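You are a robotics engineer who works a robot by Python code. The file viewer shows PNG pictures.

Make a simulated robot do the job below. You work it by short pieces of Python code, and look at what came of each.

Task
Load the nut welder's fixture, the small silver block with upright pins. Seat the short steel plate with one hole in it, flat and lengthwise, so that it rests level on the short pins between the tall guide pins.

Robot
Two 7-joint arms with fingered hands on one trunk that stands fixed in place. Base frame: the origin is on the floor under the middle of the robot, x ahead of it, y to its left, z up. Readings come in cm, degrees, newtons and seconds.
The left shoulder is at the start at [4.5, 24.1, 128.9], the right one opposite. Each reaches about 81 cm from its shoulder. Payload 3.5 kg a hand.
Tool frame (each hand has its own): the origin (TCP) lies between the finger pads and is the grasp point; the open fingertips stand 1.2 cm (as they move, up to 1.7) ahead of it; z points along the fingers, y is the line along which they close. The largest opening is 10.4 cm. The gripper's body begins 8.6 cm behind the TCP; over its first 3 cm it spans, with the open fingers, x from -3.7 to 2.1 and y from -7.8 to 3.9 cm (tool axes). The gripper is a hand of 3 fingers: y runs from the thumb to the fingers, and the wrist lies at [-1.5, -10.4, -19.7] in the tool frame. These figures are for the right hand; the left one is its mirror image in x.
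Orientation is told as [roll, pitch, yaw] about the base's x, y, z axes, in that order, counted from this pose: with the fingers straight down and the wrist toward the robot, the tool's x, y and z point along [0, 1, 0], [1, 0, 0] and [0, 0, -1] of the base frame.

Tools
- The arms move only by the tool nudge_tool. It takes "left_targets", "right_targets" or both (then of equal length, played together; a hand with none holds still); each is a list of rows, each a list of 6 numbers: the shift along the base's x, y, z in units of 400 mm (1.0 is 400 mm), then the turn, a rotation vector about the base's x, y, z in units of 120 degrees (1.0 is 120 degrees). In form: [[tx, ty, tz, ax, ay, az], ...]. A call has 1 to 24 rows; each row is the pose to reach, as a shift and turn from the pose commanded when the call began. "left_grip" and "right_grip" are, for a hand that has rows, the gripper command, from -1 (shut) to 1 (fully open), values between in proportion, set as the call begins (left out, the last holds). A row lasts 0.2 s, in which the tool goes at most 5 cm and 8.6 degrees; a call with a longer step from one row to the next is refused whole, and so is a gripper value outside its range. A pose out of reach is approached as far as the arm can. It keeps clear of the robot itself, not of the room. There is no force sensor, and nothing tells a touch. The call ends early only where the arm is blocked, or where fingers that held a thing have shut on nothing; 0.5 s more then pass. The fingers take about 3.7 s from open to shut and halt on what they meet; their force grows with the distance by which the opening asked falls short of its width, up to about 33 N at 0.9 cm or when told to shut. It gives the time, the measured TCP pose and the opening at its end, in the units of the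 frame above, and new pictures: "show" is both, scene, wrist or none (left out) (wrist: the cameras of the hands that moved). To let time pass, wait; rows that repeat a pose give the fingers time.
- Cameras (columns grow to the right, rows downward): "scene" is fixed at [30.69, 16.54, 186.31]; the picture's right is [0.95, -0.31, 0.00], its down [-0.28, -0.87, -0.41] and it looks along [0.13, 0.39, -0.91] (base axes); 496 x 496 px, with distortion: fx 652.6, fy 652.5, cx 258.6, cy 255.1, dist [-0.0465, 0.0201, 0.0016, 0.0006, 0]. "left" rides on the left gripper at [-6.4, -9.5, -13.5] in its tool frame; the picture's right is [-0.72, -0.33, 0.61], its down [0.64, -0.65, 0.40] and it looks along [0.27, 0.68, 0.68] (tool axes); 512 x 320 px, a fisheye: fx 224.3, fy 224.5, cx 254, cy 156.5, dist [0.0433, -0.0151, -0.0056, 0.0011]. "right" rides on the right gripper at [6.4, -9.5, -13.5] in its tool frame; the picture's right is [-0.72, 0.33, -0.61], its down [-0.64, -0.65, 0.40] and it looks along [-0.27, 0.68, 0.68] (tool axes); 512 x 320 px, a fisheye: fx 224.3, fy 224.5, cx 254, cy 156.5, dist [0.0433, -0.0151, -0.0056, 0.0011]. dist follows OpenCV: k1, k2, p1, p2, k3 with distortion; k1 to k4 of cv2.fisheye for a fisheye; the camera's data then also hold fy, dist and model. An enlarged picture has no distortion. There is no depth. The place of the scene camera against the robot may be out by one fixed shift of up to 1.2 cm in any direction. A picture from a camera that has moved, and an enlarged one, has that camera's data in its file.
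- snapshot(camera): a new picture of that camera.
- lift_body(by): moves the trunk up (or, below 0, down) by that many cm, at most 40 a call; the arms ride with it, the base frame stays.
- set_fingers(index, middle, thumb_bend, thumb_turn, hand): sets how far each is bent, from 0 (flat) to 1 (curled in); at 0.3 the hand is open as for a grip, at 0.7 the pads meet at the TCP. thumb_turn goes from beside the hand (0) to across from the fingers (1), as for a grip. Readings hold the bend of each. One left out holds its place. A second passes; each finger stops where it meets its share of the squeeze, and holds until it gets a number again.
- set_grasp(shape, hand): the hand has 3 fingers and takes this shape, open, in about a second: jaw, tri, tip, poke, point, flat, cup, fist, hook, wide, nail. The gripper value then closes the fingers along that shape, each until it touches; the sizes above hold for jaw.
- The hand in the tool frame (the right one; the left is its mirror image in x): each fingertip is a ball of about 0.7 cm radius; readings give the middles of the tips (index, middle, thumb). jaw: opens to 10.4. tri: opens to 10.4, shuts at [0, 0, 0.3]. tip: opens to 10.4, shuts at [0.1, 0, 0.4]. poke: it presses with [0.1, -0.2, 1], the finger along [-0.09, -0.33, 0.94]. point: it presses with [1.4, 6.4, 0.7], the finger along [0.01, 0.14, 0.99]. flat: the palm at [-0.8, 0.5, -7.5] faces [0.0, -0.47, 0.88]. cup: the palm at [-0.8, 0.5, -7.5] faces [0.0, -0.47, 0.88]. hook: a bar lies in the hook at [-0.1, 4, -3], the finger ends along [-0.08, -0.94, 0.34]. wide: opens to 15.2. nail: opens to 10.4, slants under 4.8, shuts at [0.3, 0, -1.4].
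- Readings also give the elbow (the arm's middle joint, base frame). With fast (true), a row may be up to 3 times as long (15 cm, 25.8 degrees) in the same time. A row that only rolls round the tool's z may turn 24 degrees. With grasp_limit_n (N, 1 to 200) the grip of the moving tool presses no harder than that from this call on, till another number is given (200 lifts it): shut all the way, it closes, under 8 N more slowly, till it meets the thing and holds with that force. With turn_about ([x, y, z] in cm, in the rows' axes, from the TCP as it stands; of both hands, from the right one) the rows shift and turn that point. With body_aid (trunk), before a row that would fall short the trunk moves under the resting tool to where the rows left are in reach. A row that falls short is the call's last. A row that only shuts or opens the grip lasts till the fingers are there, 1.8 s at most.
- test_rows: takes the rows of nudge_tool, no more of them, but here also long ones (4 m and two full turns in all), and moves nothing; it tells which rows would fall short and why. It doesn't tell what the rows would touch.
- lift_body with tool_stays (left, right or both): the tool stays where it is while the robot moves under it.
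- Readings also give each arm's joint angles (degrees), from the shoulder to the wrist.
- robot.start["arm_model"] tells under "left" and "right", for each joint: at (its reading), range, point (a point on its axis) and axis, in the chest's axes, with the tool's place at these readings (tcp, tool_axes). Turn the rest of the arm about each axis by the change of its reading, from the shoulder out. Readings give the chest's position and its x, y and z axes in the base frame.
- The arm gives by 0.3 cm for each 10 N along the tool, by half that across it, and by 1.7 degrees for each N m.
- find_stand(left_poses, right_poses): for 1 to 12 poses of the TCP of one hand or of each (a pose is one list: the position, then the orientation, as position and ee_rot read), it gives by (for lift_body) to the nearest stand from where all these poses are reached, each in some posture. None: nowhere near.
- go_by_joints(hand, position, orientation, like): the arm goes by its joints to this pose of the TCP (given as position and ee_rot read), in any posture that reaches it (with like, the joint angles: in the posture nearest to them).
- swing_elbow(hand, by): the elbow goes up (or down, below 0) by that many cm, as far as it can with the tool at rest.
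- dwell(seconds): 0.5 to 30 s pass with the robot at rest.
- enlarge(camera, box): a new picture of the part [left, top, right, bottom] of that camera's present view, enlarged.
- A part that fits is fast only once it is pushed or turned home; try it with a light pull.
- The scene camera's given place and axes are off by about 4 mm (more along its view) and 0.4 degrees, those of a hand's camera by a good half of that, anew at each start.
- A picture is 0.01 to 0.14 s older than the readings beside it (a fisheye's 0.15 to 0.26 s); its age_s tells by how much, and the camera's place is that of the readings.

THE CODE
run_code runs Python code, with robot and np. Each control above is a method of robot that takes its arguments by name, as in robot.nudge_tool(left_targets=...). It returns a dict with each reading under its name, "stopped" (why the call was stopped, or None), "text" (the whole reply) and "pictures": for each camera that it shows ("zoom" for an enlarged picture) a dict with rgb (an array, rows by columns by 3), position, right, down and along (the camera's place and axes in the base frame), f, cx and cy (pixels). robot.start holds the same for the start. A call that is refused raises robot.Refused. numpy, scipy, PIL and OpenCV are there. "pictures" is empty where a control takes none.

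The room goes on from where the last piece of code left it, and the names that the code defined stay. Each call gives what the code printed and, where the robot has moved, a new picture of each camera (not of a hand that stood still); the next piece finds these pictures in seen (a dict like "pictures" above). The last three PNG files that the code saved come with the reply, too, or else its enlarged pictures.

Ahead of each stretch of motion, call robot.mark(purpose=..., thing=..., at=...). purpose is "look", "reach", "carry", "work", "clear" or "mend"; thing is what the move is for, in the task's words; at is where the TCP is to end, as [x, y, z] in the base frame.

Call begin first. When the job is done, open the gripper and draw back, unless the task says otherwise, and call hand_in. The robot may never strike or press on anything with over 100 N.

Request:
begin()

```text
The code runs in /workdir/runs/start0.
time: 0.0
left_position: [31.95, 48.76, 129.97]
left_ee_rot: [0.0, 0.1, 0.1]
left_width: 10.38
left_shape: jaw
left_bend: [0.3, 0.3, 0.3, 0.97]
left_fingertips: [[-0.58, 5.8, 0.27], [1.06, 5.86, 0.43], [-0.05, -5.86, 0.16]]
left_joint angles: [-1.2, 81.7, 59.4, 111.4, 90.4, -108.0, 15.0]
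left_elbow: [5.69, 54.47, 126.82]
right_position: [40.22, 7.25, 126.91]
right_ee_rot: [0.0, 0.0, 0.0]
right_width: 10.35
right_shape: jaw
right_bend: [0.3, 0.3, 0.3, 0.97]
right_fingertips: [[0.62, 5.84, 0.32], [-1.07, 5.87, 0.4], [-0.01, -5.89, 0.19]]
right_joint angles: [117.0, 0.8, -78.1, 96.5, -102.9, 102.9, -87.3]
right_elbow: [31.9, -21.8, 141.43]
trunk travel left (down, up): [-38.5, 36.9]
chest position: [2.48, 0.06, 129.13]
chest axes: [[0.9976, 0.0004, -0.0696], [-0.0004, 1.0, 0.0], [0.0696, 0.0, 0.9976]]
at 0 s; pictures: scene, right, left
```

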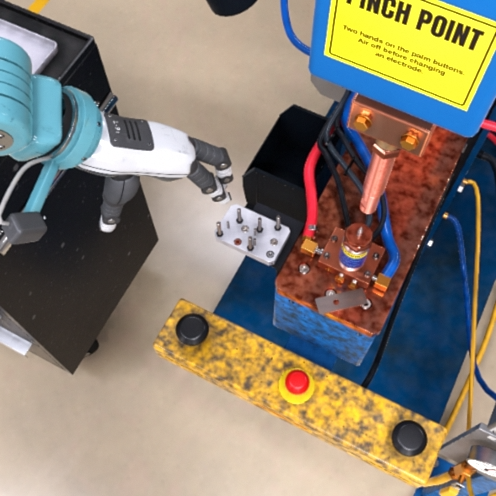

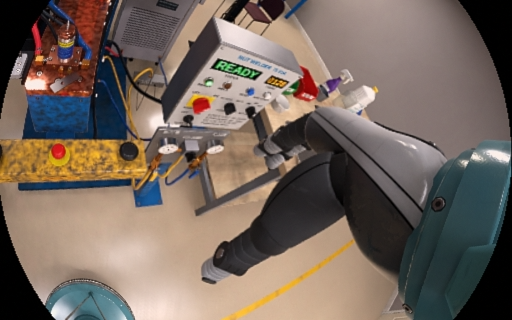

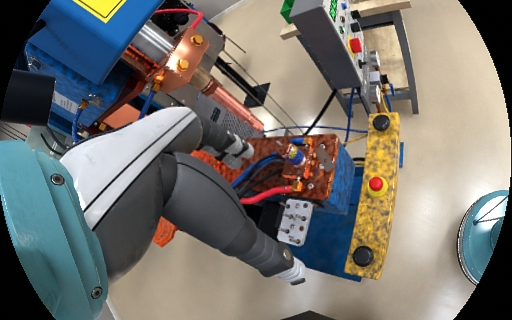

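```python
from PIL import Image
import cv2
print(robot.start.keys())
for k,p in robot.start['pictures'].items():
    print(k,{a:(b if a!='rgb' else b.shape) for a,b in p.items()})
Z={}
def zoom(cam,box,name):
    r=robot.enlarge(camera=cam,box=box)
    p=r['pictures']['zoom']; Z[name]=p
    Image.fromarray(p['rgb']).save(name+'.png')
    print(name,{a:(b if a!='rgb' else b.shape) for a,b in p.items()})
    return p
zoom('scene',[205,190,300,285],'s_fix')
zoom('scene',[295,250,390,345],'s_plate')
zoom('scene',[190,150,410,370],'s_all')
print(robot.start['arm_model'])
```

```text
dict_keys(['stopped', 'text', 'time', 'left_position', 'left_ee_rot', 'left_width', 'left_shape', 'left_bend', 'left_fingertips', 'left_joint angles', 'left_elbow', 'right_position', 'right_ee_rot', 'right_width', 'right_shape', 'right_bend', 'right_fingertips', 'right_joint angles', 'right_elbow', 'trunk travel left (down, up)', 'chest position', 'chest axes', 'pictures', 'arm_model'])
scene {'position': array([ 30.69,  16.54, 186.31]), 'right': array([ 0.9516, -0.3073,  0.    ]), 'down': array([-0.28  , -0.8671, -0.4119]), 'along': array([ 0.1266,  0.392 , -0.9112]), 'f': 652.6, 'cx': 258.6, 'cy': 255.1, 'fy': 652.5, 'dist': array([-0.0465,  0.0201,  0.0016,  0.0006,  0.    ]), 'model': 'radial', 'age_s': 0.048, 'rgb': (496, 496, 3)}
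right {'position': array([ 30.84,  13.75, 140.46]), 'right': array([ 0.3275, -0.7189,  0.6131]), 'down': array([-0.6514, -0.6419, -0.4047]), 'along': array([ 0.6844, -0.2669, -0.6785]), 'f': 224.3, 'cx': 254.0, 'cy': 156.5, 'fy': 224.5, 'dist': array([ 0.0433, -0.0151, -0.0056,  0.0011]), 'model': 'fisheye', 'age_s': 0.232, 'rgb': (320, 512, 3)}
left {'position': array([ 22.58,  42.1 , 143.65]), 'right': array([-0.3263, -0.7195, -0.613 ]), 'down': array([-0.6526,  0.6407, -0.4046]), 'along': array([ 0.6839,  0.268 , -0.6786]), 'f': 224.3, 'cx': 254.0, 'cy': 156.5, 'fy': 224.5, 'dist': array([ 0.0433, -0.0151, -0.0056,  0.0011]), 'model': 'fisheye', 'age_s': 0.166, 'rgb': (320, 512, 3)}
s_fix {'position': array([ 30.69,  16.54, 186.31]), 'right': array([ 0.9516, -0.3073,  0.    ]), 'down': array([-0.28  , -0.8671, -0.4119]), 'along': array([ 0.1266,  0.392 , -0.9112]), 'f': 3401.8, 'cx': 279.9, 'cy': 339.9, 'age_s': 0.048, 'rgb': (496, 496, 3)}
s_plate {'position': array([ 30.69,  16.54, 186.31]), 'right': array([ 0.9516, -0.3073,  0.    ]), 'down': array([-0.28  , -0.8671, -0.4119]), 'along': array([ 0.1266,  0.392 , -0.9112]), 'f': 3398.8, 'cx': -189.8, 'cy': 27.0, 'age_s': 0.048, 'rgb': (496, 496, 3)}
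s_all {'position': array([ 30.69,  16.54, 186.31]), 'right': array([ 0.9516, -0.3073,  0.    ]), 'down': array([-0.28  , -0.8671, -0.4119]), 'along': array([ 0.1266,  0.392 , -0.9112]), 'f': 1465.9, 'cx': 154.5, 'cy': 237.2, 'age_s': 0.048, 'rgb': (496, 496, 3)}
{'left': {'at': [-1.18, 81.73, 59.4, 111.43, 90.42, -107.96, 15.0], 'range': [[-66.0, 170.0], [-23.0, 147.0], [-147.0, 147.0], [2.0, 144.0], [-164.0, 164.0], [-115.0, 115.0], [-172.0, 172.0]], 'point': [[2.0, 17.35, 0.0], [2.0, 24.05, 0.0], [1.97, 33.01, -1.3], [3.42, 54.25, -1.92], [8.34, 54.84, 6.02], [17.64, 50.17, 21.84], [21.25, 50.17, 17.69]], 'axis': [[0.0, -1.0, 0.0], [0.9998, 0.0, -0.0206], [0.003, -0.9896, 0.1438], [0.8502, -0.0732, -0.5213], [-0.4911, 0.2463, -0.8356], [-0.1958, -0.9659, -0.1697], [-0.656, 0.0004, 0.7547]], 'slides': [False, False, False, False, False, False, False], 'tcp': [29.43, 48.66, 2.89], 'tool_axes': [[0.0005, 1.0, -0.0001], [0.9976, -0.0004, 0.0697], [0.0697, -0.0001, -0.9976]]}, 'right': {'at': [117.01, 0.8, -78.05, 96.47, -102.88, 102.91, -87.29], 'range': [[-66.0, 170.0], [-23.0, 147.0], [-147.0, 147.0], [2.0, 144.0], [-164.0, 164.0], [-115.0, 115.0], [-172.0, 172.0]], 'point': [[2.0, -17.35, 0.0], [2.0, -24.05, 0.0], [10.06, -24.18, 4.11], [28.63, -21.66, 14.24], [29.53, -12.71, 16.83], [26.09, 5.72, 19.45], [29.7, 5.72, 15.3]], 'axis': [[0.0, -1.0, 0.0], [0.4541, 0.0, -0.8909], [0.8908, -0.014, 0.4541], [-0.4469, -0.207, 0.8703], [-0.1816, 0.9736, 0.1383], [-0.7543, -0.0477, -0.6548], [0.6556, 0.0001, -0.7551]], 'slides': [False, False, False, False, False, False, False], 'tcp': [37.87, 7.23, 0.49], 'tool_axes': [[-0.0003, 1.0, -0.0002], [0.9976, 0.0003, 0.0691], [0.0691, -0.0002, -0.9976]]}}
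at 0 s; pictures: s_fix.png, s_plate.png, s_all.png
```

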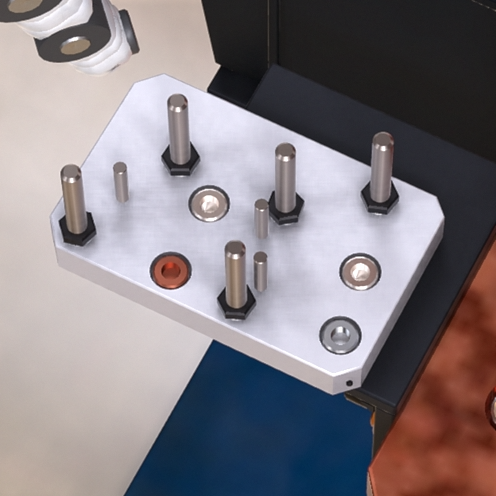

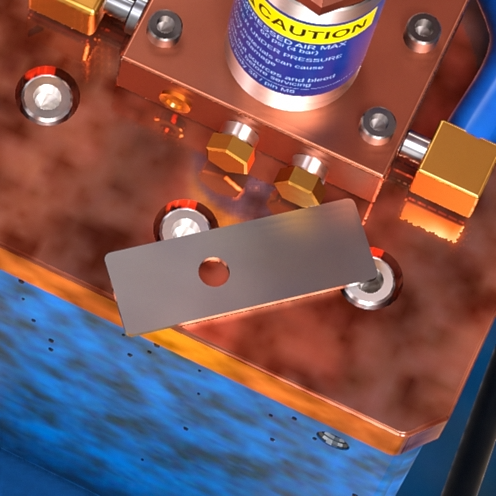

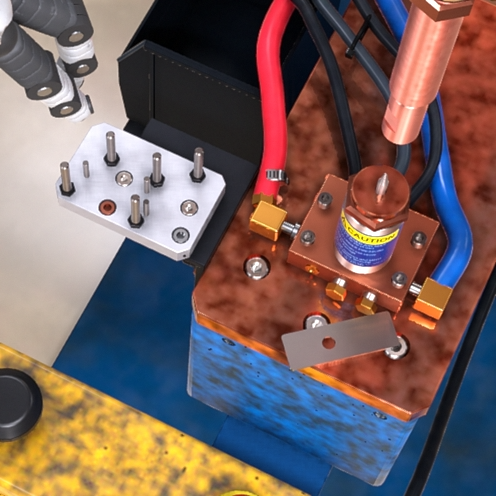

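```python
zoom('left',[268,190,328,250],'l_fix')
zoom('left',[295,130,355,190],'l_plate')
zoom('right',[35,50,95,110],'r_plate')
```

```text
l_fix {'position': array([ 22.58,  42.1 , 143.65]), 'right': array([-0.3263, -0.7195, -0.613 ]), 'down': array([-0.6526,  0.6407, -0.4046]), 'along': array([ 0.6839,  0.268 , -0.6786]), 'f': 1680.1, 'cx': -99.3, 'cy': -252.4, 'age_s': 0.166, 'rgb': (512, 512, 3)}
l_plate {'position': array([ 22.58,  42.1 , 143.65]), 'right': array([-0.3263, -0.7195, -0.613 ]), 'down': array([-0.6526,  0.6407, -0.4046]), 'along': array([ 0.6839,  0.268 , -0.6786]), 'f': 1718.3, 'cx': -317.3, 'cy': 227.2, 'age_s': 0.166, 'rgb': (512, 512, 3)}
r_plate {'position': array([ 30.84,  13.75, 140.46]), 'right': array([ 0.3275, -0.7189,  0.6131]), 'down': array([-0.6514, -0.6419, -0.4047]), 'along': array([ 0.6844, -0.2669, -0.6785]), 'f': 677.1, 'cx': 1088.4, 'cy': 604.5, 'age_s': 0.232, 'rgb': (512, 512, 3)}
at 0 s; pictures: l_fix.png, l_plate.png, r_plate.png
```

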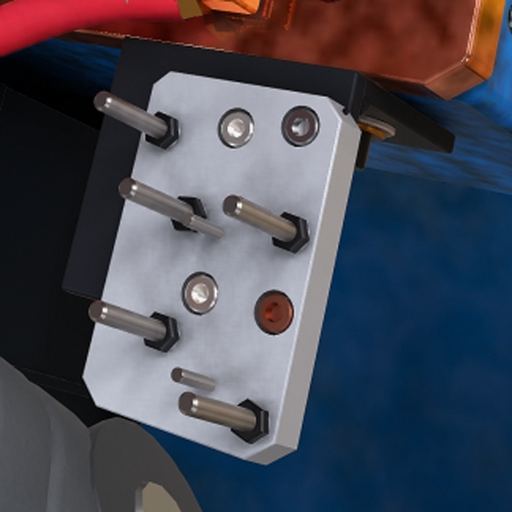

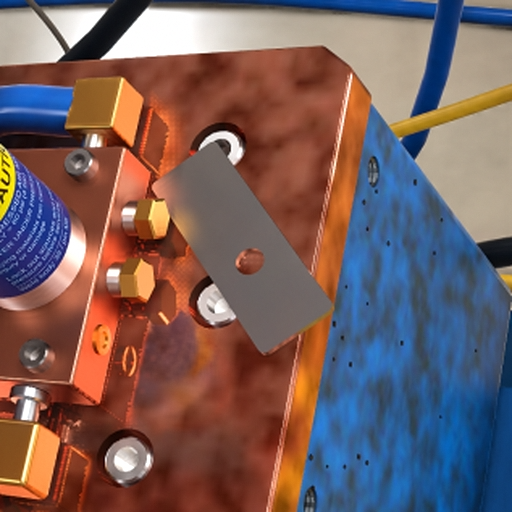

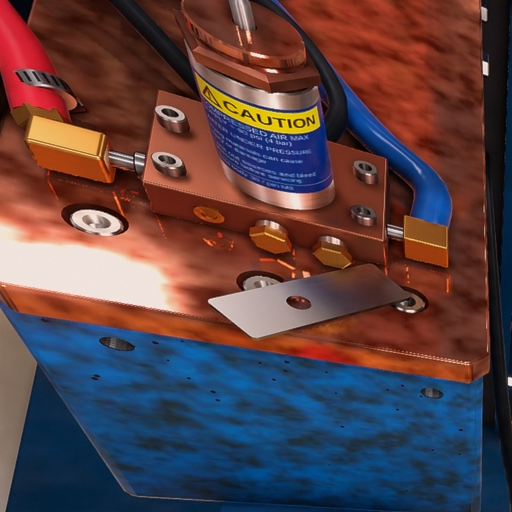

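```python
def ray(p,uv):
    u,v=uv
    if p.get('model')=='fisheye':
        K=np.array([[p['f'],0,p['cx']],[0,p['fy'],p['cy']],[0,0,1]])
        x,y=cv2.fisheye.undistortPoints(np.array([[[u,v]]],float),K,np.array(p['dist']))[0,0]
    elif p.get('model')=='radial':
        K=np.array([[p['f'],0,p['cx']],[0,p['fy'],p['cy']],[0,0,1]])
        x,y=cv2.undistortPoints(np.array([[[u,v]]],float),K,np.array(p['dist']))[0,0]
    else:
        x=(u-p['cx'])/p['f']; y=(v-p['cy'])/p['f']
    d=x*np.array(p['right'])+y*np.array(p['down'])+np.array(p['along'])
    return np.array(p['position'],float),d/np.linalg.norm(d)
def tri(obs):
    A=np.zeros((3,3));b=np.zeros(3);R=[]
    for p,uv in obs:
        if isinstance(p,str):p=Z[p]
        o,d=ray(p,uv);M=np.eye(3)-np.outer(d,d);A+=M;b+=M@o;R.append((o,M))
    X=np.linalg.solve(A,b)
    return X,[round(float(np.linalg.norm(M@(X-o))),2) for o,M in R]
def onz(p,uv,z):
    if isinstance(p,str):p=Z[p]
    o,d=ray(p,uv);return o+d*(z-o[2])/d[2]
def proj(p,X):
    if isinstance(p,str):p=Z[p]
    v=np.array(X,float)-p['position']
    c=np.array([v@p['right'],v@p['down'],v@p['along']])
    if p.get('model')=='fisheye':
        K=np.array([[p['f'],0,p['cx']],[0,p['fy'],p['cy']],[0,0,1]])
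        return cv2.fisheye.projectPoints(c.reshape(1,1,3),np.zeros(3),np.zeros(3),K,np.array(p['dist']))[0][0,0]
    if p.get('model')=='radial':
        K=np.array([[p['f'],0,p['cx']],[0,p['fy'],p['cy']],[0,0,1]])
        return cv2.projectPoints(c.reshape(1,1,3),np.zeros(3),np.zeros(3),K,np.array(p['dist']))[0][0,0]
    return np.array([p['cx']+p['f']*c[0]/c[2],p['cy']+p['f']*c[1]/c[2]])
np.set_printoptions(precision=2,suppress=True)
P={'hole':[('s_plate',(214,271)),('l_plate',(249,261)),('r_plate',(298,302))],
'c_leftback':[('s_plate',(103,254)),('l_plate',(265,357)),('r_plate',(206,299))],
'c_leftfront':[('s_plate',(126,337)),('l_plate',(335,308)),('r_plate',(254,339))],
'c_rightback':[('s_plate',(354,197)),('l_plate',(150,186)),('r_plate',(372,263))],
'c_rightfront':[('s_plate',(378,278)),('l_plate',(215,141)),('r_plate',(412,296))],
'boltL':[('s_plate',(47,97)),('l_plate',(127,460)),('r_plate',(94,220))],
'bolt_blk':[('s_plate',(164,26)),('l_plate',(34,355)),('r_plate',(167,160))],
'bolt_blk2':[('s_plate',(378,123)),('l_plate',(78,163)),('r_plate',(364,212))],
}
F={'A_top':[('s_fix',(71,171)),('l_fix',(187,402))],
'B_top':[('s_fix',(177,100)),('l_fix',(96,311))],
'C_top':[('s_fix',(285,149)),('l_fix',(126,188))],
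'D_top':[('s_fix',(384,138)),('l_fix',(101,101))],
'E_top':[('s_fix',(235,247)),('l_fix',(231,206))],
's1_top':[('s_fix',(120,166)),('l_fix',(177,375))],
's2_top':[('s_fix',(261,203)),('l_fix',(191,220))],
'bolt_w1':[('s_fix',(209,203)),('l_fix',(200,293))],
'bolt_red':[('s_fix',(170,270)),('l_fix',(274,312))],
'bolt_w2':[('s_fix',(360,271)),('l_fix',(236,127))],
'bolt_g':[('s_fix',(340,335)),('l_fix',(301,126))],
}
T={}
for k,o in {**P,**F}.items():
    X,e=tri(o);T[k]=X;print(k,X,e)
    if len(o)==3:
        print('    ',tri(o[:2]),tri(o[1:]),tri([o[0],o[2]]))
```

```text
hole [51.66 44.23 97.58] [0.25, 0.17, 0.19]
     (array([51.39, 44.2 , 98.03]), [0.16, 0.16]) (array([51.99, 44.37, 97.23]), [0.02, 0.02]) (array([51.49, 44.  , 97.87]), [0.19, 0.19])
c_leftback [48.91 45.66 97.5 ] [0.25, 0.1, 0.24]
     (array([48.65, 45.63, 97.88]), [0.12, 0.12]) (array([49.21, 45.79, 97.18]), [0.06, 0.06]) (array([48.78, 45.42, 97.87]), [0.23, 0.23])
c_leftfront [48.73 43.21 97.46] [0.29, 0.17, 0.22]
     (array([48.46, 43.19, 97.93]), [0.18, 0.18]) (array([49.07, 43.35, 97.1 ]), [0.0, 0.0]) (array([48.55, 42.93, 97.87]), [0.23, 0.23])
c_rightback [56.17 45.11 97.53] [0.23, 0.17, 0.19]
     (array([55.9 , 45.09, 97.91]), [0.15, 0.15]) (array([56.54, 45.27, 97.17]), [0.01, 0.01]) (array([55.97, 44.86, 97.86]), [0.18, 0.18])
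c_rightfront [55.94 42.65 97.59] [0.28, 0.16, 0.25]
     (array([55.67, 42.67, 97.88]), [0.17, 0.17]) (array([56.37, 42.82, 97.17]), [0.05, 0.05]) (array([55.65, 42.29, 98.19]), [0.22, 0.22])
boltL [49.04 50.74 97.29] [0.23, 0.15, 0.17]
     (array([48.79, 50.65, 97.75]), [0.15, 0.15]) (array([49.32, 50.93, 96.97]), [0.0, 0.0]) (array([48.91, 50.51, 97.55]), [0.18, 0.18])
bolt_blk [52.4  50.82 99.76] [0.26, 0.16, 0.21]
     (array([ 52.09,  50.74, 100.21]), [0.15, 0.15]) (array([52.77, 51.05, 99.39]), [0.01, 0.01]) (array([ 52.25,  50.55, 100.05]), [0.21, 0.21])
bolt_blk2 [57.   46.23 99.76] [0.26, 0.18, 0.22]
     (array([ 56.7 ,  46.21, 100.16]), [0.16, 0.16]) (array([57.44, 46.42, 99.36]), [0.0, 0.0]) (array([ 56.79,  45.96, 100.09]), [0.2, 0.2])
A_top [ 38.31  58.64 103.96] [0.12, 0.12]
B_top [ 41.7   59.89 103.89] [0.13, 0.13]
C_top [ 44.08  57.58 103.8 ] [0.13, 0.13]
D_top [ 46.79  57.13 103.64] [0.12, 0.12]
E_top [ 41.91  55.21 103.7 ] [0.13, 0.13]
s1_top [ 39.84  59.39 101.96] [0.13, 0.13]
s2_top [ 43.25  57.12 101.76] [0.07, 0.07]
bolt_w1 [ 42.11  58.42 100.14] [0.14, 0.14]
bolt_red [ 40.45  56.75 100.15] [0.15, 0.15]
bolt_w2 [ 45.52  55.11 100.08] [0.14, 0.14]
bolt_g [44.39 53.45 99.98] [0.14, 0.14]
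at 0 s; pictures: none, as the robot has not moved
```

```python
zoom('scene',[290,70,490,270],'s_head')
zoom('left',[130,10,350,230],'l_head')
zoom('right',[0,0,130,130],'r_head')
```

```text
s_head {'position': array([ 30.69,  16.54, 186.31]), 'right': array([ 0.95, -0.31,  0.  ]), 'down': array([-0.28, -0.87, -0.41]), 'along': array([ 0.13,  0.39, -0.91]), 'f': 1602.0, 'cx': -77.3, 'cy': 459.3, 'age_s': 0.048, 'rgb': (496, 496, 3)}
l_head {'position': array([ 22.58,  42.1 , 143.65]), 'right': array([-0.33, -0.72, -0.61]), 'down': array([-0.65,  0.64, -0.4 ]), 'along': array([ 0.68,  0.27, -0.68]), 'f': 411.4, 'cx': 295.0, 'cy': 353.1, 'age_s': 0.166, 'rgb': (512, 512, 3)}
r_head {'position': array([ 30.84,  13.75, 140.46]), 'right': array([ 0.33, -0.72,  0.61]), 'down': array([-0.65, -0.64, -0.4 ]), 'along': array([ 0.68, -0.27, -0.68]), 'f': 254.2, 'cx': 545.0, 'cy': 545.0, 'age_s': 0.232, 'rgb': (512, 512, 3)}
at 0 s; pictures: s_head.png, l_head.png, r_head.png
```

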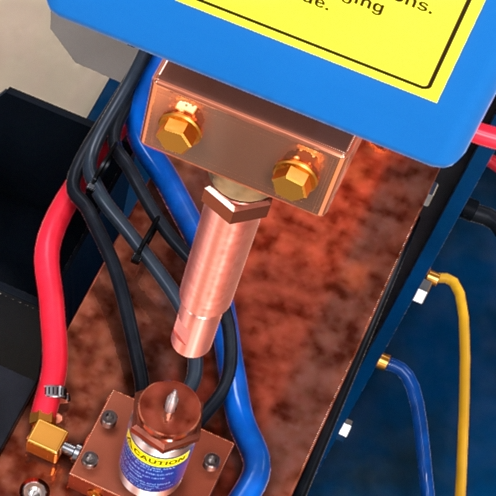

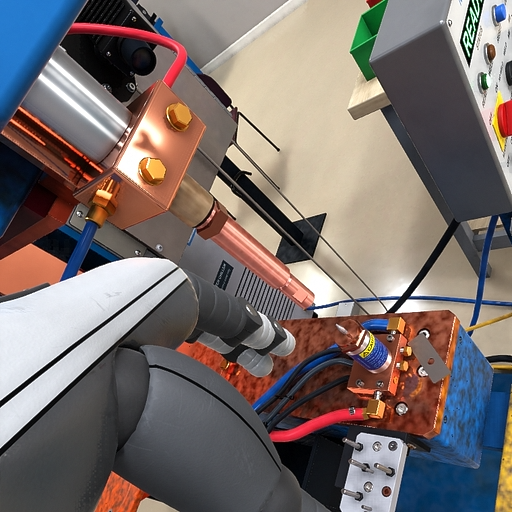

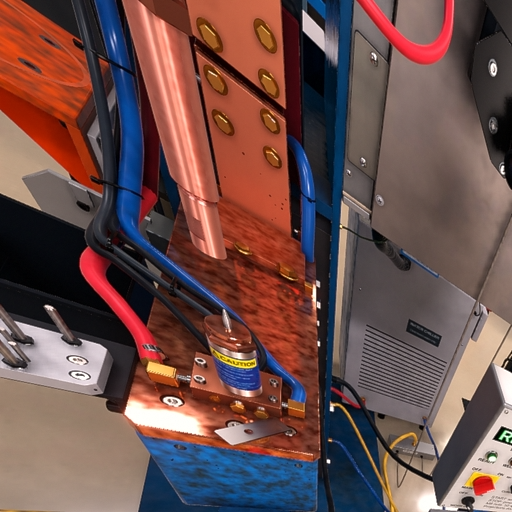

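```python
O={'lowpin':[('s_head',(174,390)),('l_head',(336,324)),('r_head',(224,309))],
'uptip':[('s_head',(190,345)),('l_head',(308,302)),('r_head',(212,252))],
'hb1':[('s_head',(176,134)),('l_head',(153,171))],
'hb2':[('s_head',(293,181)),('l_head',(179,117))],
'blk_cornerR':[('s_head',(322,215)),('l_head',(205,125))],
'blk_cornerL':[('s_head',(139,141)),('l_head',(168,210))],
'plug1':[('s_plate',(230,158)),('l_plate',(143,280)),('r_plate',(270,240))],
'plug2':[('s_plate',(298,190)),('l_plate',(160,218)),('r_plate',(333,256))],
'blk_FL':[('s_plate',(122,59)),('l_plate',(74,385)),('r_plate',(143,178))],
'blk_FR':[('s_plate',(386,175)),('l_plate',(125,149)),('r_plate',(386,241))],
}
for k,o in O.items():
    X,e=tri(o);T[k]=X;print(k,X,e)
print(proj(robot.start['pictures']['right'],T['bolt_w2']),proj(robot.start['pictures']['right'],T['A_top']))
zoom('right',[0,35,50,85],'r_fix')
zoom('scene',[212,200,295,283],'s_fix6')
zoom('scene',[302,260,385,343],'s_plate6')
```

```text
lowpin [ 55.62  49.17 109.8 ] [0.26, 0.16, 0.24]
uptip [ 55.66  49.16 115.13] [0.31, 0.24, 0.29]
hb1 [ 50.96  48.13 136.09] [0.06, 0.06]
hb2 [ 54.37  44.88 136.04] [0.09, 0.09]
blk_cornerR [ 55.71  44.13 134.13] [0.05, 0.05]
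blk_cornerL [ 50.24  49.42 134.13] [0.01, 0.01]
plug1 [53.05 47.01 98.36] [0.22, 0.12, 0.19]
plug2 [54.54 45.49 98.26] [0.23, 0.08, 0.24]
blk_FL [51.02 50.4  99.39] [0.26, 0.13, 0.27]
blk_FR [56.81 44.91 99.09] [0.24, 0.12, 0.23]
[17.03 62.13] [-15.57  58.76]
r_fix {'position': array([ 30.84,  13.75, 140.46]), 'right': array([ 0.33, -0.72,  0.61]), 'down': array([-0.65, -0.64, -0.4 ]), 'along': array([ 0.68, -0.27, -0.68]), 'f': 302.9, 'cx': 649.5, 'cy': 649.5, 'age_s': 0.232, 'rgb': (512, 512, 3)}
s_fix6 {'position': array([ 30.69,  16.54, 186.31]), 'right': array([ 0.95, -0.31,  0.  ]), 'down': array([-0.28, -0.87, -0.41]), 'along': array([ 0.13,  0.39, -0.91]), 'f': 3896.7, 'cx': 278.4, 'cy': 329.4, 'age_s': 0.048, 'rgb': (496, 496, 3)}
s_plate6 {'position': array([ 30.69,  16.54, 186.31]), 'right': array([ 0.95, -0.31,  0.  ]), 'down': array([-0.28, -0.87, -0.41]), 'along': array([ 0.13,  0.39, -0.91]), 'f': 3892.7, 'cx': -259.2, 'cy': -29.4, 'age_s': 0.048, 'rgb': (496, 496, 3)}
at 0 s; pictures: r_fix.png, s_fix6.png, s_plate6.png
```

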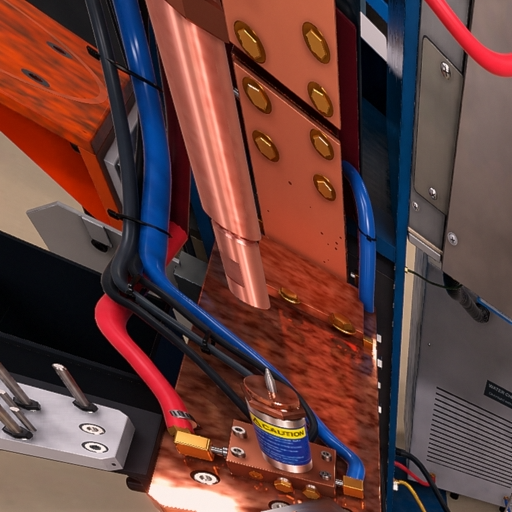

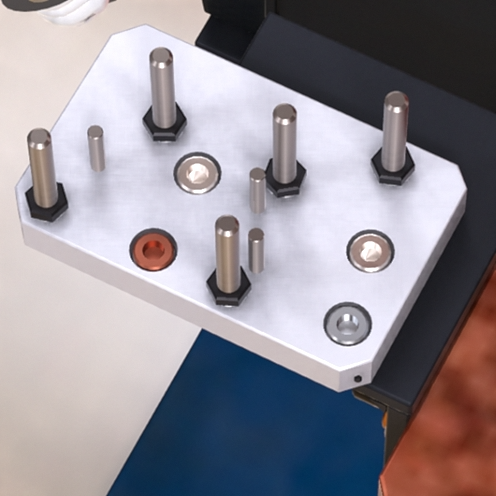

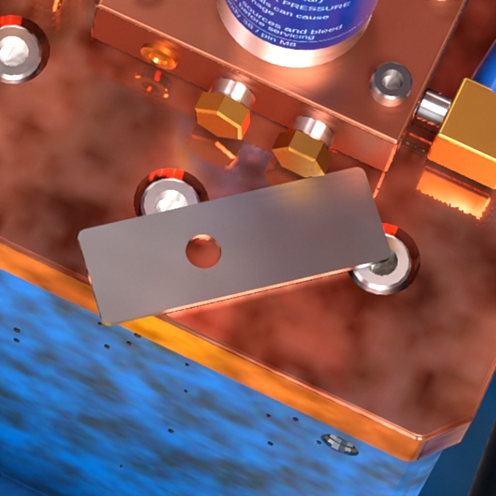

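```python
zoom('scene',[70,80,250,260],'s_hand')
zoom('scene',[170,125,253,208],'s_hand2')
zoom('left',[150,90,330,300],'l_hand')
```

```text
s_hand {'position': array([ 30.69,  16.54, 186.31]), 'right': array([ 0.95, -0.31,  0.  ]), 'down': array([-0.28, -0.87, -0.41]), 'along': array([ 0.13,  0.39, -0.91]), 'f': 1782.4, 'cx': 519.4, 'cy': 482.5, 'age_s': 0.048, 'rgb': (496, 496, 3)}
s_hand2 {'position': array([ 30.69,  16.54, 186.31]), 'right': array([ 0.95, -0.31,  0.  ]), 'down': array([-0.28, -0.87, -0.41]), 'along': array([ 0.13,  0.39, -0.91]), 'f': 3877.0, 'cx': 528.6, 'cy': 776.0, 'age_s': 0.048, 'rgb': (496, 496, 3)}
l_hand {'position': array([ 22.58,  42.1 , 143.65]), 'right': array([-0.33, -0.72, -0.61]), 'down': array([-0.65,  0.64, -0.4 ]), 'along': array([ 0.68,  0.27, -0.68]), 'f': 458.0, 'cx': 295.0, 'cy': 149.0, 'age_s': 0.166, 'rgb': (512, 512, 3)}
at 0 s; pictures: s_hand.png, s_hand2.png, l_hand.png
```

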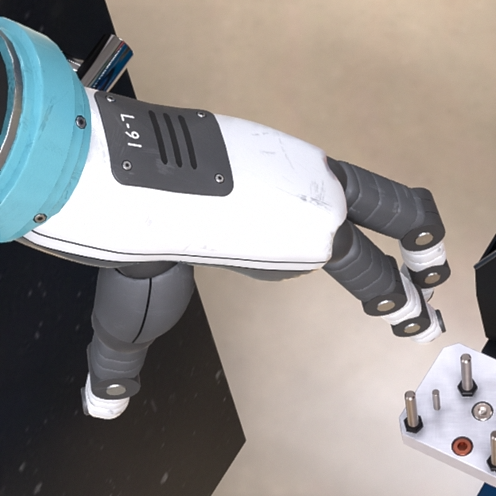

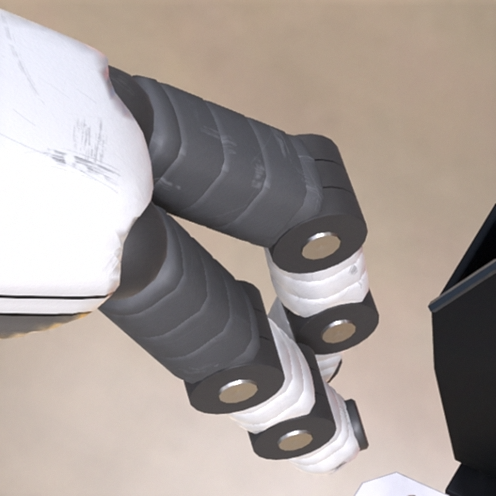

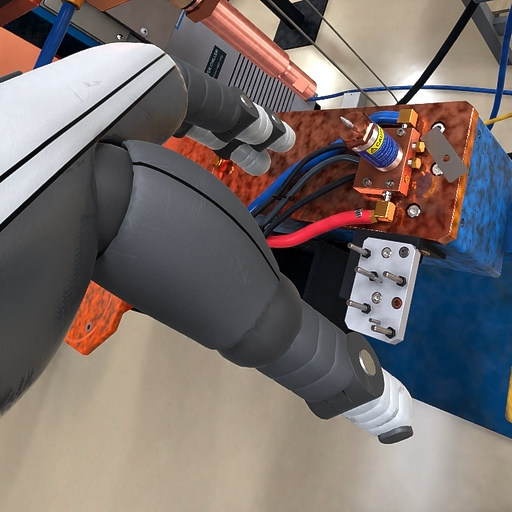

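```python
from scipy.spatial.transform import Rotation as Rot
print(robot.find_stand(left_poses=[[[52.2,44.3,99,0,0,86][i] for i in range(6)],[41.6,57.7,103,0,0,46],[41.6,57.7,110,0,0,46]])['text'])
r=robot.test_rows(left_targets=[[(48-31.95)/40,(43-48.76)/40,(108-129.97)/40,0,0,86/120],[(52.2-31.95)/40,(44.3-48.76)/40,(98-129.97)/40,0,0,86/120],[(41.6-31.95)/40,(57.7-48.76)/40,(106-129.97)/40,0,0,46/120],[(41.6-31.95)/40,(57.7-48.76)/40,(101-129.97)/40,0,0,46/120]])
print(r['text'])
robot.mark(purpose='reach',thing='short steel plate with one hole',at=[52.2,44.3,98])
r=robot.set_grasp(shape='nail',hand='left')
print(r['text'])
zoom('scene',[70,80,250,260],'s_hand')
zoom('left',[150,90,330,300],'l_hand')
```

```text
by: -10.0
every row is in reach
left fingertips at the last pose, as now bent (base frame): [[46.2, 61.3, 100.7], [45.0, 62.6, 100.6], [37.6, 53.4, 100.8]]
time: 0.9
left_position: [31.97, 48.75, 129.98]
left_ee_rot: [0.0, 0.1, 0.1]
left_width: 10.32
left_shape: nail
left_bend: [0.31, 0.9, 0.3, 0.97]
left_fingertips: [[-0.11, 5.81, 0.27], [0.91, -0.36, -4.27], [-0.05, -5.86, 0.16]]
left_joint angles: [-1.2, 81.7, 59.4, 111.4, 90.4, -108.0, 15.0]
left_elbow: [5.69, 54.47, 126.82]
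right_position: [40.22, 7.24, 126.91]
right_ee_rot: [0.0, 0.0, 0.0]
right_width: 10.35
right_shape: jaw
right_bend: [0.3, 0.3, 0.3, 0.97]
right_fingertips: [[0.62, 5.84, 0.32], [-1.07, 5.87, 0.4], [-0.01, -5.89, 0.19]]
right_joint angles: [117.0, 0.8, -78.1, 96.5, -102.9, 102.9, -87.3]
right_elbow: [31.9, -21.8, 141.43]
trunk travel left (down, up): [-38.5, 36.9]
chest position: [2.47, 0.06, 129.13]
chest axes: [[0.9976, 0.0, -0.0696], [0.0, 1.0, 0.0], [0.0696, 0.0, 0.9976]]
s_hand {'position': array([ 30.69,  16.54, 186.31]), 'right': array([ 0.95, -0.31,  0.  ]), 'down': array([-0.28, -0.87, -0.41]), 'along': array([ 0.13,  0.39, -0.91]), 'f': 1782.4, 'cx': 519.4, 'cy': 482.5, 'age_s': 0.044, 'rgb': (496, 496, 3)}
l_hand {'position': array([ 22.59,  42.09, 143.65]), 'right': array([-0.33, -0.72, -0.61]), 'down': array([-0.65,  0.64, -0.4 ]), 'along': array([ 0.68,  0.27, -0.68]), 'f': 458.0, 'cx': 295.0, 'cy': 149.0, 'age_s': 0.163, 'rgb': (512, 512, 3)}
at 1 s; pictures: scene, s_hand.png, l_hand.png
```

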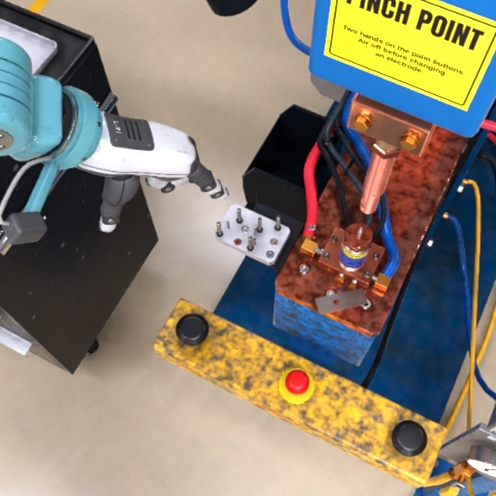

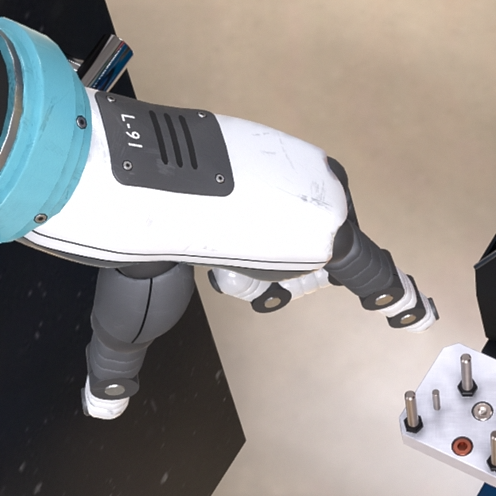

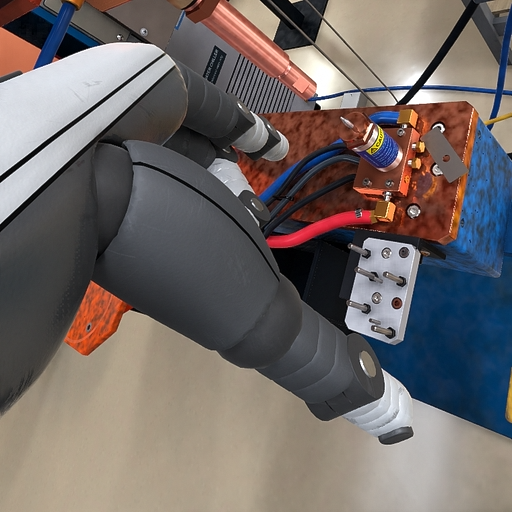

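```python
R0=np.array([[0,1,0],[1,0,0],[0,0,-1]],float).T
def Rtool(rpy): return Rot.from_euler('xyz',rpy,degrees=True).as_matrix()@R0
def totool(X,r): return Rtool(r['left_ee_rot']).T@(np.array(X)-np.array(r['left_position']))
def tobase(x,r): return Rtool(r['left_ee_rot'])@np.array(x)+np.array(r['left_position'])
H={'iDIP':[('s_hand',(408,319)),('l_hand',(271,141))],'iPIP':[('s_hand',(383,299)),('l_hand',(240,114))],'mDIP':[('s_hand',(272,301)),('l_hand',(258,205))],'tIP':[('s_hand',(114,389)),('l_hand',(367,362))]}
for k,o in H.items():
    X,e=tri(o);print(k,totool(X,r),e)
S=robot.start['pictures']
print('redknob',tri([(S['right'],(200,104)),(S['left'],(358,45))]))
print('estop',tri([(S['right'],(58,150)),(S['left'],(376,183)),(S['scene'],(297,380))]))
print('palmR',tri([(S['right'],(128,149)),(S['left'],(381,121)),(S['scene'],(410,436))]))
print('palmL',tri([(S['left'],(363,256)),(S['scene'],(191,327))]))
print('gauge',tri([(S['right'],(168,149)),(S['left'],(381,102))]))
print('boxcorner',tri([(S['right'],(165,120)),(S['left'],(362,84))]))
AM=robot.start['arm_model']['left']
def fk(q,r):
    pts=[np.array(p,float) for p in AM['point']];ax=[np.array(a,float) for a in AM['axis']]
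    tcp=np.array(AM['tcp'],float);Rt=np.array(AM['tool_axes']).T
    for i in range(7):
        Rm=Rot.from_rotvec(ax[i]/np.linalg.norm(ax[i])*np.radians(q[i]-AM['at'][i])).as_matrix()
        for j in range(i+1,7):
            pts[j]=pts[i]+Rm@(pts[j]-pts[i]);ax[j]=Rm@ax[j]
        tcp=pts[i]+Rm@(tcp-pts[i]);Rt=Rm@Rt
    C=np.array(r['chest axes']).T;c=np.array(r['chest position'])
    return C@tcp+c,C@Rt,[C@p+c for p in pts]
from scipy.optimize import least_squares
def ik(pos,rpy,q0,r):
    def f(q):
        p,Rm,_=fk(q,r)
        return np.r_[p-pos,30*Rot.from_matrix(Rm@Rtool(rpy).T).as_rotvec(),0.002*(q-q0)]
    return least_squares(f,q0).x
q=np.array(r['left_joint angles'])
wp=[([31.95,48.76,130],0),([49.5,42.5,105],86),([52.2,44.3,97],86),([49,44,106],80),([41.6,57.7,106],46),([41.6,57.7,101.5],46)]
for (a,ya),(b,yb) in zip(wp[:-1],wp[1:]):
    for s in np.linspace(0,1,6)[1:]:
        q=ik(np.array(a)*(1-s)+np.array(b)*s,[0,0,ya*(1-s)+yb*s],q,r)
    _,_,pts=fk(q,r);print(b,q,pts[3],pts[5])
```

```text
iDIP [-1.    4.61 -1.05] [0.13, 0.13]
iPIP [-1.6   3.71 -3.89] [0.12, 0.12]
mDIP [-0.51  0.11 -3.49] [0.07, 0.07]
tIP [-1.73 -5.78 -3.03] [0.07, 0.07]
redknob (array([ 68.07,  17.04, 104.16]), [0.29, 0.29])
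estop (array([44.21, 37.78, 84.57]), [0.25, 0.06, 0.29])
palmR (array([57.43, 24.43, 85.24]), [0.12, 0.07, 0.14])
palmL (array([30.46, 51.12, 85.73]), [0.09, 0.09])
gauge (array([69.19, 16.62, 77.5 ]), [1.26, 1.26])
boxcorner (array([66.65, 21.64, 92.98]), [0.26, 0.26])
[49.5, 42.5, 105] [-61.03 132.75  44.66  94.08  75.88 -86.02 130.58] [ 25.23  44.88 136.41] [ 47.27  32.19 124.73]
[52.2, 44.3, 97] [-74.17 137.98  44.24  79.99  73.72 -75.61 129.54] [ 28.13  42.81 131.85] [ 49.97  33.99 116.73]
[49, 44, 106] [-57.64 128.31  43.25  97.71  72.25 -84.15 124.61] [ 23.27  46.55 136.77] [ 45.7   33.98 125.73]
[41.6, 57.7, 106] [-41.11  85.02  41.99 105.58  52.7  -69.72  64.91] [  5.47  54.32 126.99] [ 33.26  51.23 125.73]
[41.6, 57.7, 101.5] [-45.16  87.16  36.12 103.9   49.27 -61.56  71.4 ] [  6.13  54.31 127.37] [ 33.26  51.23 121.23]
at 1 s; pictures: none, as the robot has not moved
```

```python
for p in [[52.2,44.3,97,0,0,86],[49.5,42.5,105,0,0,86],[41.6,57.7,101.5,0,0,46],[41.6,57.7,106,0,0,46],[41.6,57.7,110,0,0,46]]:
    print(p,robot.find_stand(left_poses=[p])['text'])
def up(name,box,k,out,pts=None):
    im=Z[name]['rgb'][box[1]:box[3],box[0]:box[2]]
    im=cv2.resize(im,None,fx=k,fy=k,interpolation=cv2.INTER_CUBIC).copy()
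    if pts is not None:
        for u,v in pts:
            c=(int(round((u-box[0]+0.5)*k-0.5)),int(round((v-box[1]+0.5)*k-0.5)))
            cv2.drawMarker(im,c,(0,255,0),cv2.MARKER_CROSS,9,1)
    Image.fromarray(im).save(out+'.png')
zoom('right',[5,48,30,73],'r_fix')
up('s_fix6',[0,0,496,400],2,'a')
up('l_fix',[50,50,400,480],2,'b')
```

```text
[52.2, 44.3, 97, 0, 0, 86] by: -10.0
[49.5, 42.5, 105, 0, 0, 86] by: 0.0
[41.6, 57.7, 101.5, 0, 0, 46] by: 0.0
[41.6, 57.7, 106, 0, 0, 46] by: 0.0
[41.6, 57.7, 110, 0, 0, 46] by: 0.0
r_fix {'position': array([ 30.84,  13.74, 140.46]), 'right': array([ 0.33, -0.72,  0.61]), 'down': array([-0.65, -0.64, -0.4 ]), 'along': array([ 0.68, -0.27, -0.68]), 'f': 330.6, 'cx': 708.9, 'cy': 708.9, 'age_s': 0.228, 'rgb': (512, 512, 3)}
at 1 s; pictures: scene, r_fix.png, a.png, b.png
```

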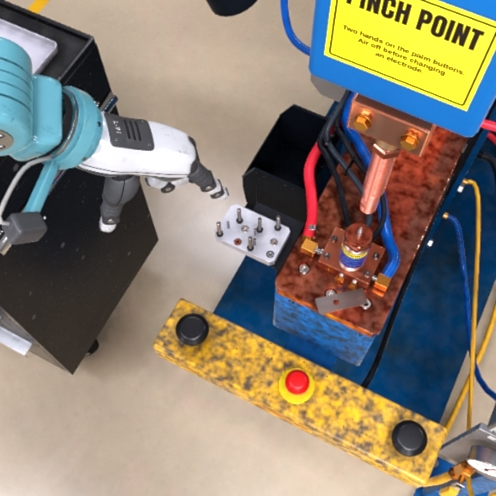

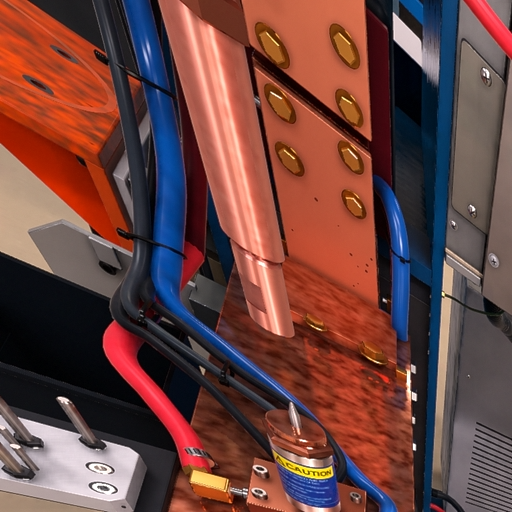

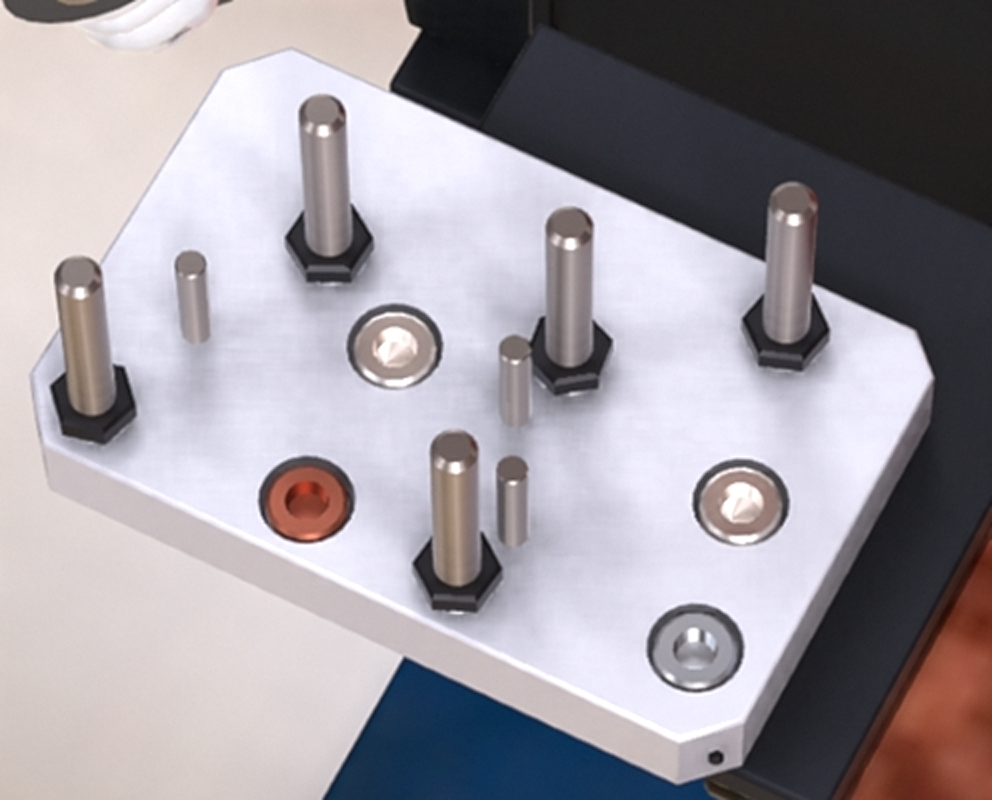

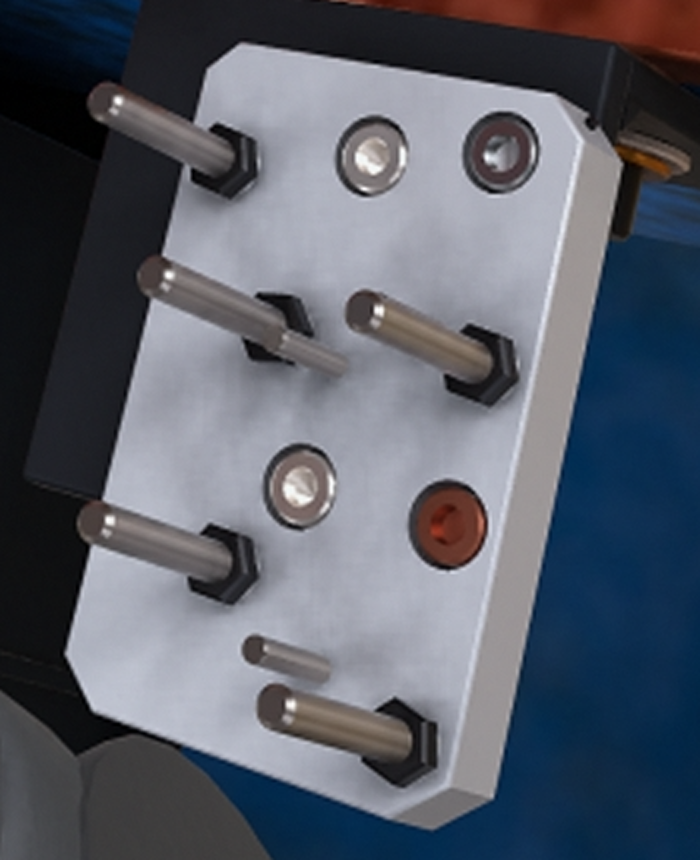

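```python
rng=np.array(AM['range'])
def best(pos,rpy,dz,q0):
    rr=dict(r);rr['chest position']=np.array(r['chest position'])+[0,0,dz]
    def f(q):
        p,Rm,_=fk(q,rr)
        m=np.minimum(q-rng[:,0],rng[:,1]-q)
        return np.r_[p-pos,30*Rot.from_matrix(Rm@Rtool(rpy).T).as_rotvec(),0.2*np.exp(-m/20)]
    q=least_squares(f,q0).x
    return q,np.minimum(q-rng[:,0],rng[:,1]-q).min(),fk(q,rr)[2][3]
for dz in [0,-5,-10,-15,-20]:
    for pos,y in [([52.2,44.3,96.5],86),([41.6,57.7,101],46),([41.6,57.7,107],46)]:
        print(dz,pos,*best(np.array(pos),[0,0,y],dz,np.array([-10,100,50,90,80,-80,100.])))
```

```text
0 [52.2, 44.3, 96.5] [  90.23   48.5  -109.13   79.54   59.13  -87.43  124.35] 27.570013869814787 [ 26.37  44.9  126.6 ]
0 [41.6, 57.7, 101] [ 34.34  91.89 -47.49 103.62  50.06 -57.87  74.98] 40.375833004121006 [  6.7   54.32 129.  ]
0 [41.6, 57.7, 107] [ 31.54  96.03 -36.45 105.76  57.86 -63.36  69.69] 38.23944337551997 [  5.83  54.28 131.36]
-5 [52.2, 44.3, 96.5] [  99.31   49.86 -113.3    83.23   63.73  -90.57  122.95] 24.430508696545203 [ 25.94  45.47 124.84]
-5 [41.6, 57.7, 101] [ 32.67  95.34 -38.91 105.57  56.54 -62.5   70.51] 38.4265075723998 [  5.94  54.3  125.95]
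-5 [41.6, 57.7, 107] [ 25.55  99.6  -24.13 105.68  64.58 -67.35  65.81] 38.320298569807846 [  5.47  54.04 128.56]
-10 [52.2, 44.3, 96.5] [ 108.1    50.2  -116.95   85.09   68.28  -93.49  120.73] 21.507656014504775 [ 25.41  45.64 122.91]
-10 [41.6, 57.7, 101] [ 26.71  98.88 -26.52 105.83  63.24 -66.58  66.57] 38.16862290427676 [  5.52  54.1  123.11]
-10 [41.6, 57.7, 107] [ 20.19 103.29 -12.89 103.91  71.19 -71.07  61.96] 40.092987148226385 [  5.39  53.61 125.83]
-15 [52.2, 44.3, 96.5] [ 116.38   49.56 -120.16   85.18   72.74  -96.2   117.75] 18.797534236666024 [ 24.85  45.45 120.82]
-15 [41.6, 57.7, 101] [ 21.21 102.55 -15.05 104.4   69.89 -70.34  62.74] 39.60341294794394 [  5.39  53.71 120.38]
-15 [41.6, 57.7, 107] [ 15.3  107.1   -2.67 100.45  77.38 -74.71  57.96] 39.90311912319545 [  5.56  52.97 123.12]
-20 [52.2, 44.3, 96.5] [-48.32 136.59  43.    83.51  85.13 -91.16 115.22] 10.40723274249882 [ 24.15  43.41 121.55]
-20 [41.6, 57.7, 101] [ 16.25 106.33  -4.64 101.27  76.19 -73.98  58.78] 40.67475984558219 [  5.51  53.12 117.66]
-20 [41.6, 57.7, 107] [ 10.59 111.07   6.7   95.29  82.93 -78.39  53.68] 35.93335010380055 [  6.01  52.13 120.4 ]
at 1 s; pictures: none, as the robot has not moved
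```

```python
robot.mark(purpose='reach',thing='short steel plate with one hole',at=[52.2,44.3,97])
r=robot.lift_body(by=-10)
print(r['text'])
RD={}
def zoom(cam,box,name,save=True):
    q=robot.enlarge(camera=cam,box=[int(round(b)) for b in box])
    p=q['pictures']['zoom']; p['cam']=cam; Z[name]=p; RD[name]=r
    if save: Image.fromarray(p['rgb']).save(name+'.png')
    return p
def zoomat(cam,X,half,name,save=True):
    p=robot.snapshot(camera=cam)['pictures'][cam]
    u,v=proj(p,X);h,w=p['rgb'].shape[:2]
    u=np.clip(u,half,w-half);v=np.clip(v,half,h-half)
    return zoom(cam,[u-half,v-half,u+half,v+half],name,save)
zoomat('left',[42.5,57,101.5],36,'l2_fix')
zoomat('left',[52,46,97.5],36,'l2_plate')
zoomat('right',[52,46,97.5],25,'r2_plate')
```

```text
time: 2.6
left_position: [32.04, 48.58, 120.07]
left_ee_rot: [0.0, -0.3, 0.0]
left_width: 10.4
left_shape: nail
left_bend: [0.3, 0.93, 0.3, 0.97]
left_fingertips: [[-0.09, 5.81, 0.22], [0.91, -0.39, -4.67], [-0.02, -6.0, 0.2]]
left_joint angles: [11.6, 78.0, 57.5, 114.2, 90.1, -115.2, 15.4]
left_elbow: [8.76, 54.33, 115.22]
right_position: [40.2, 7.23, 117.1]
right_ee_rot: [0.0, -0.1, 0.1]
right_width: 10.35
right_shape: jaw
right_bend: [0.3, 0.3, 0.3, 0.97]
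right_fingertips: [[0.62, 5.84, 0.32], [-1.07, 5.87, 0.4], [-0.01, -5.89, 0.19]]
right_joint angles: [125.7, 1.1, -80.3, 100.4, -97.6, 100.9, -82.3]
right_elbow: [33.47, -21.72, 133.31]
trunk travel left (down, up): [-28.5, 46.9]
chest position: [4.88, 0.1, 119.19]
chest axes: [[0.9904, 0.0, -0.1384], [0.0, 1.0, 0.0001], [0.1384, -0.0001, 0.9904]]
at 3 s; pictures: scene, right, left, l2_fix.png, l2_plate.png, r2_plate.png
```

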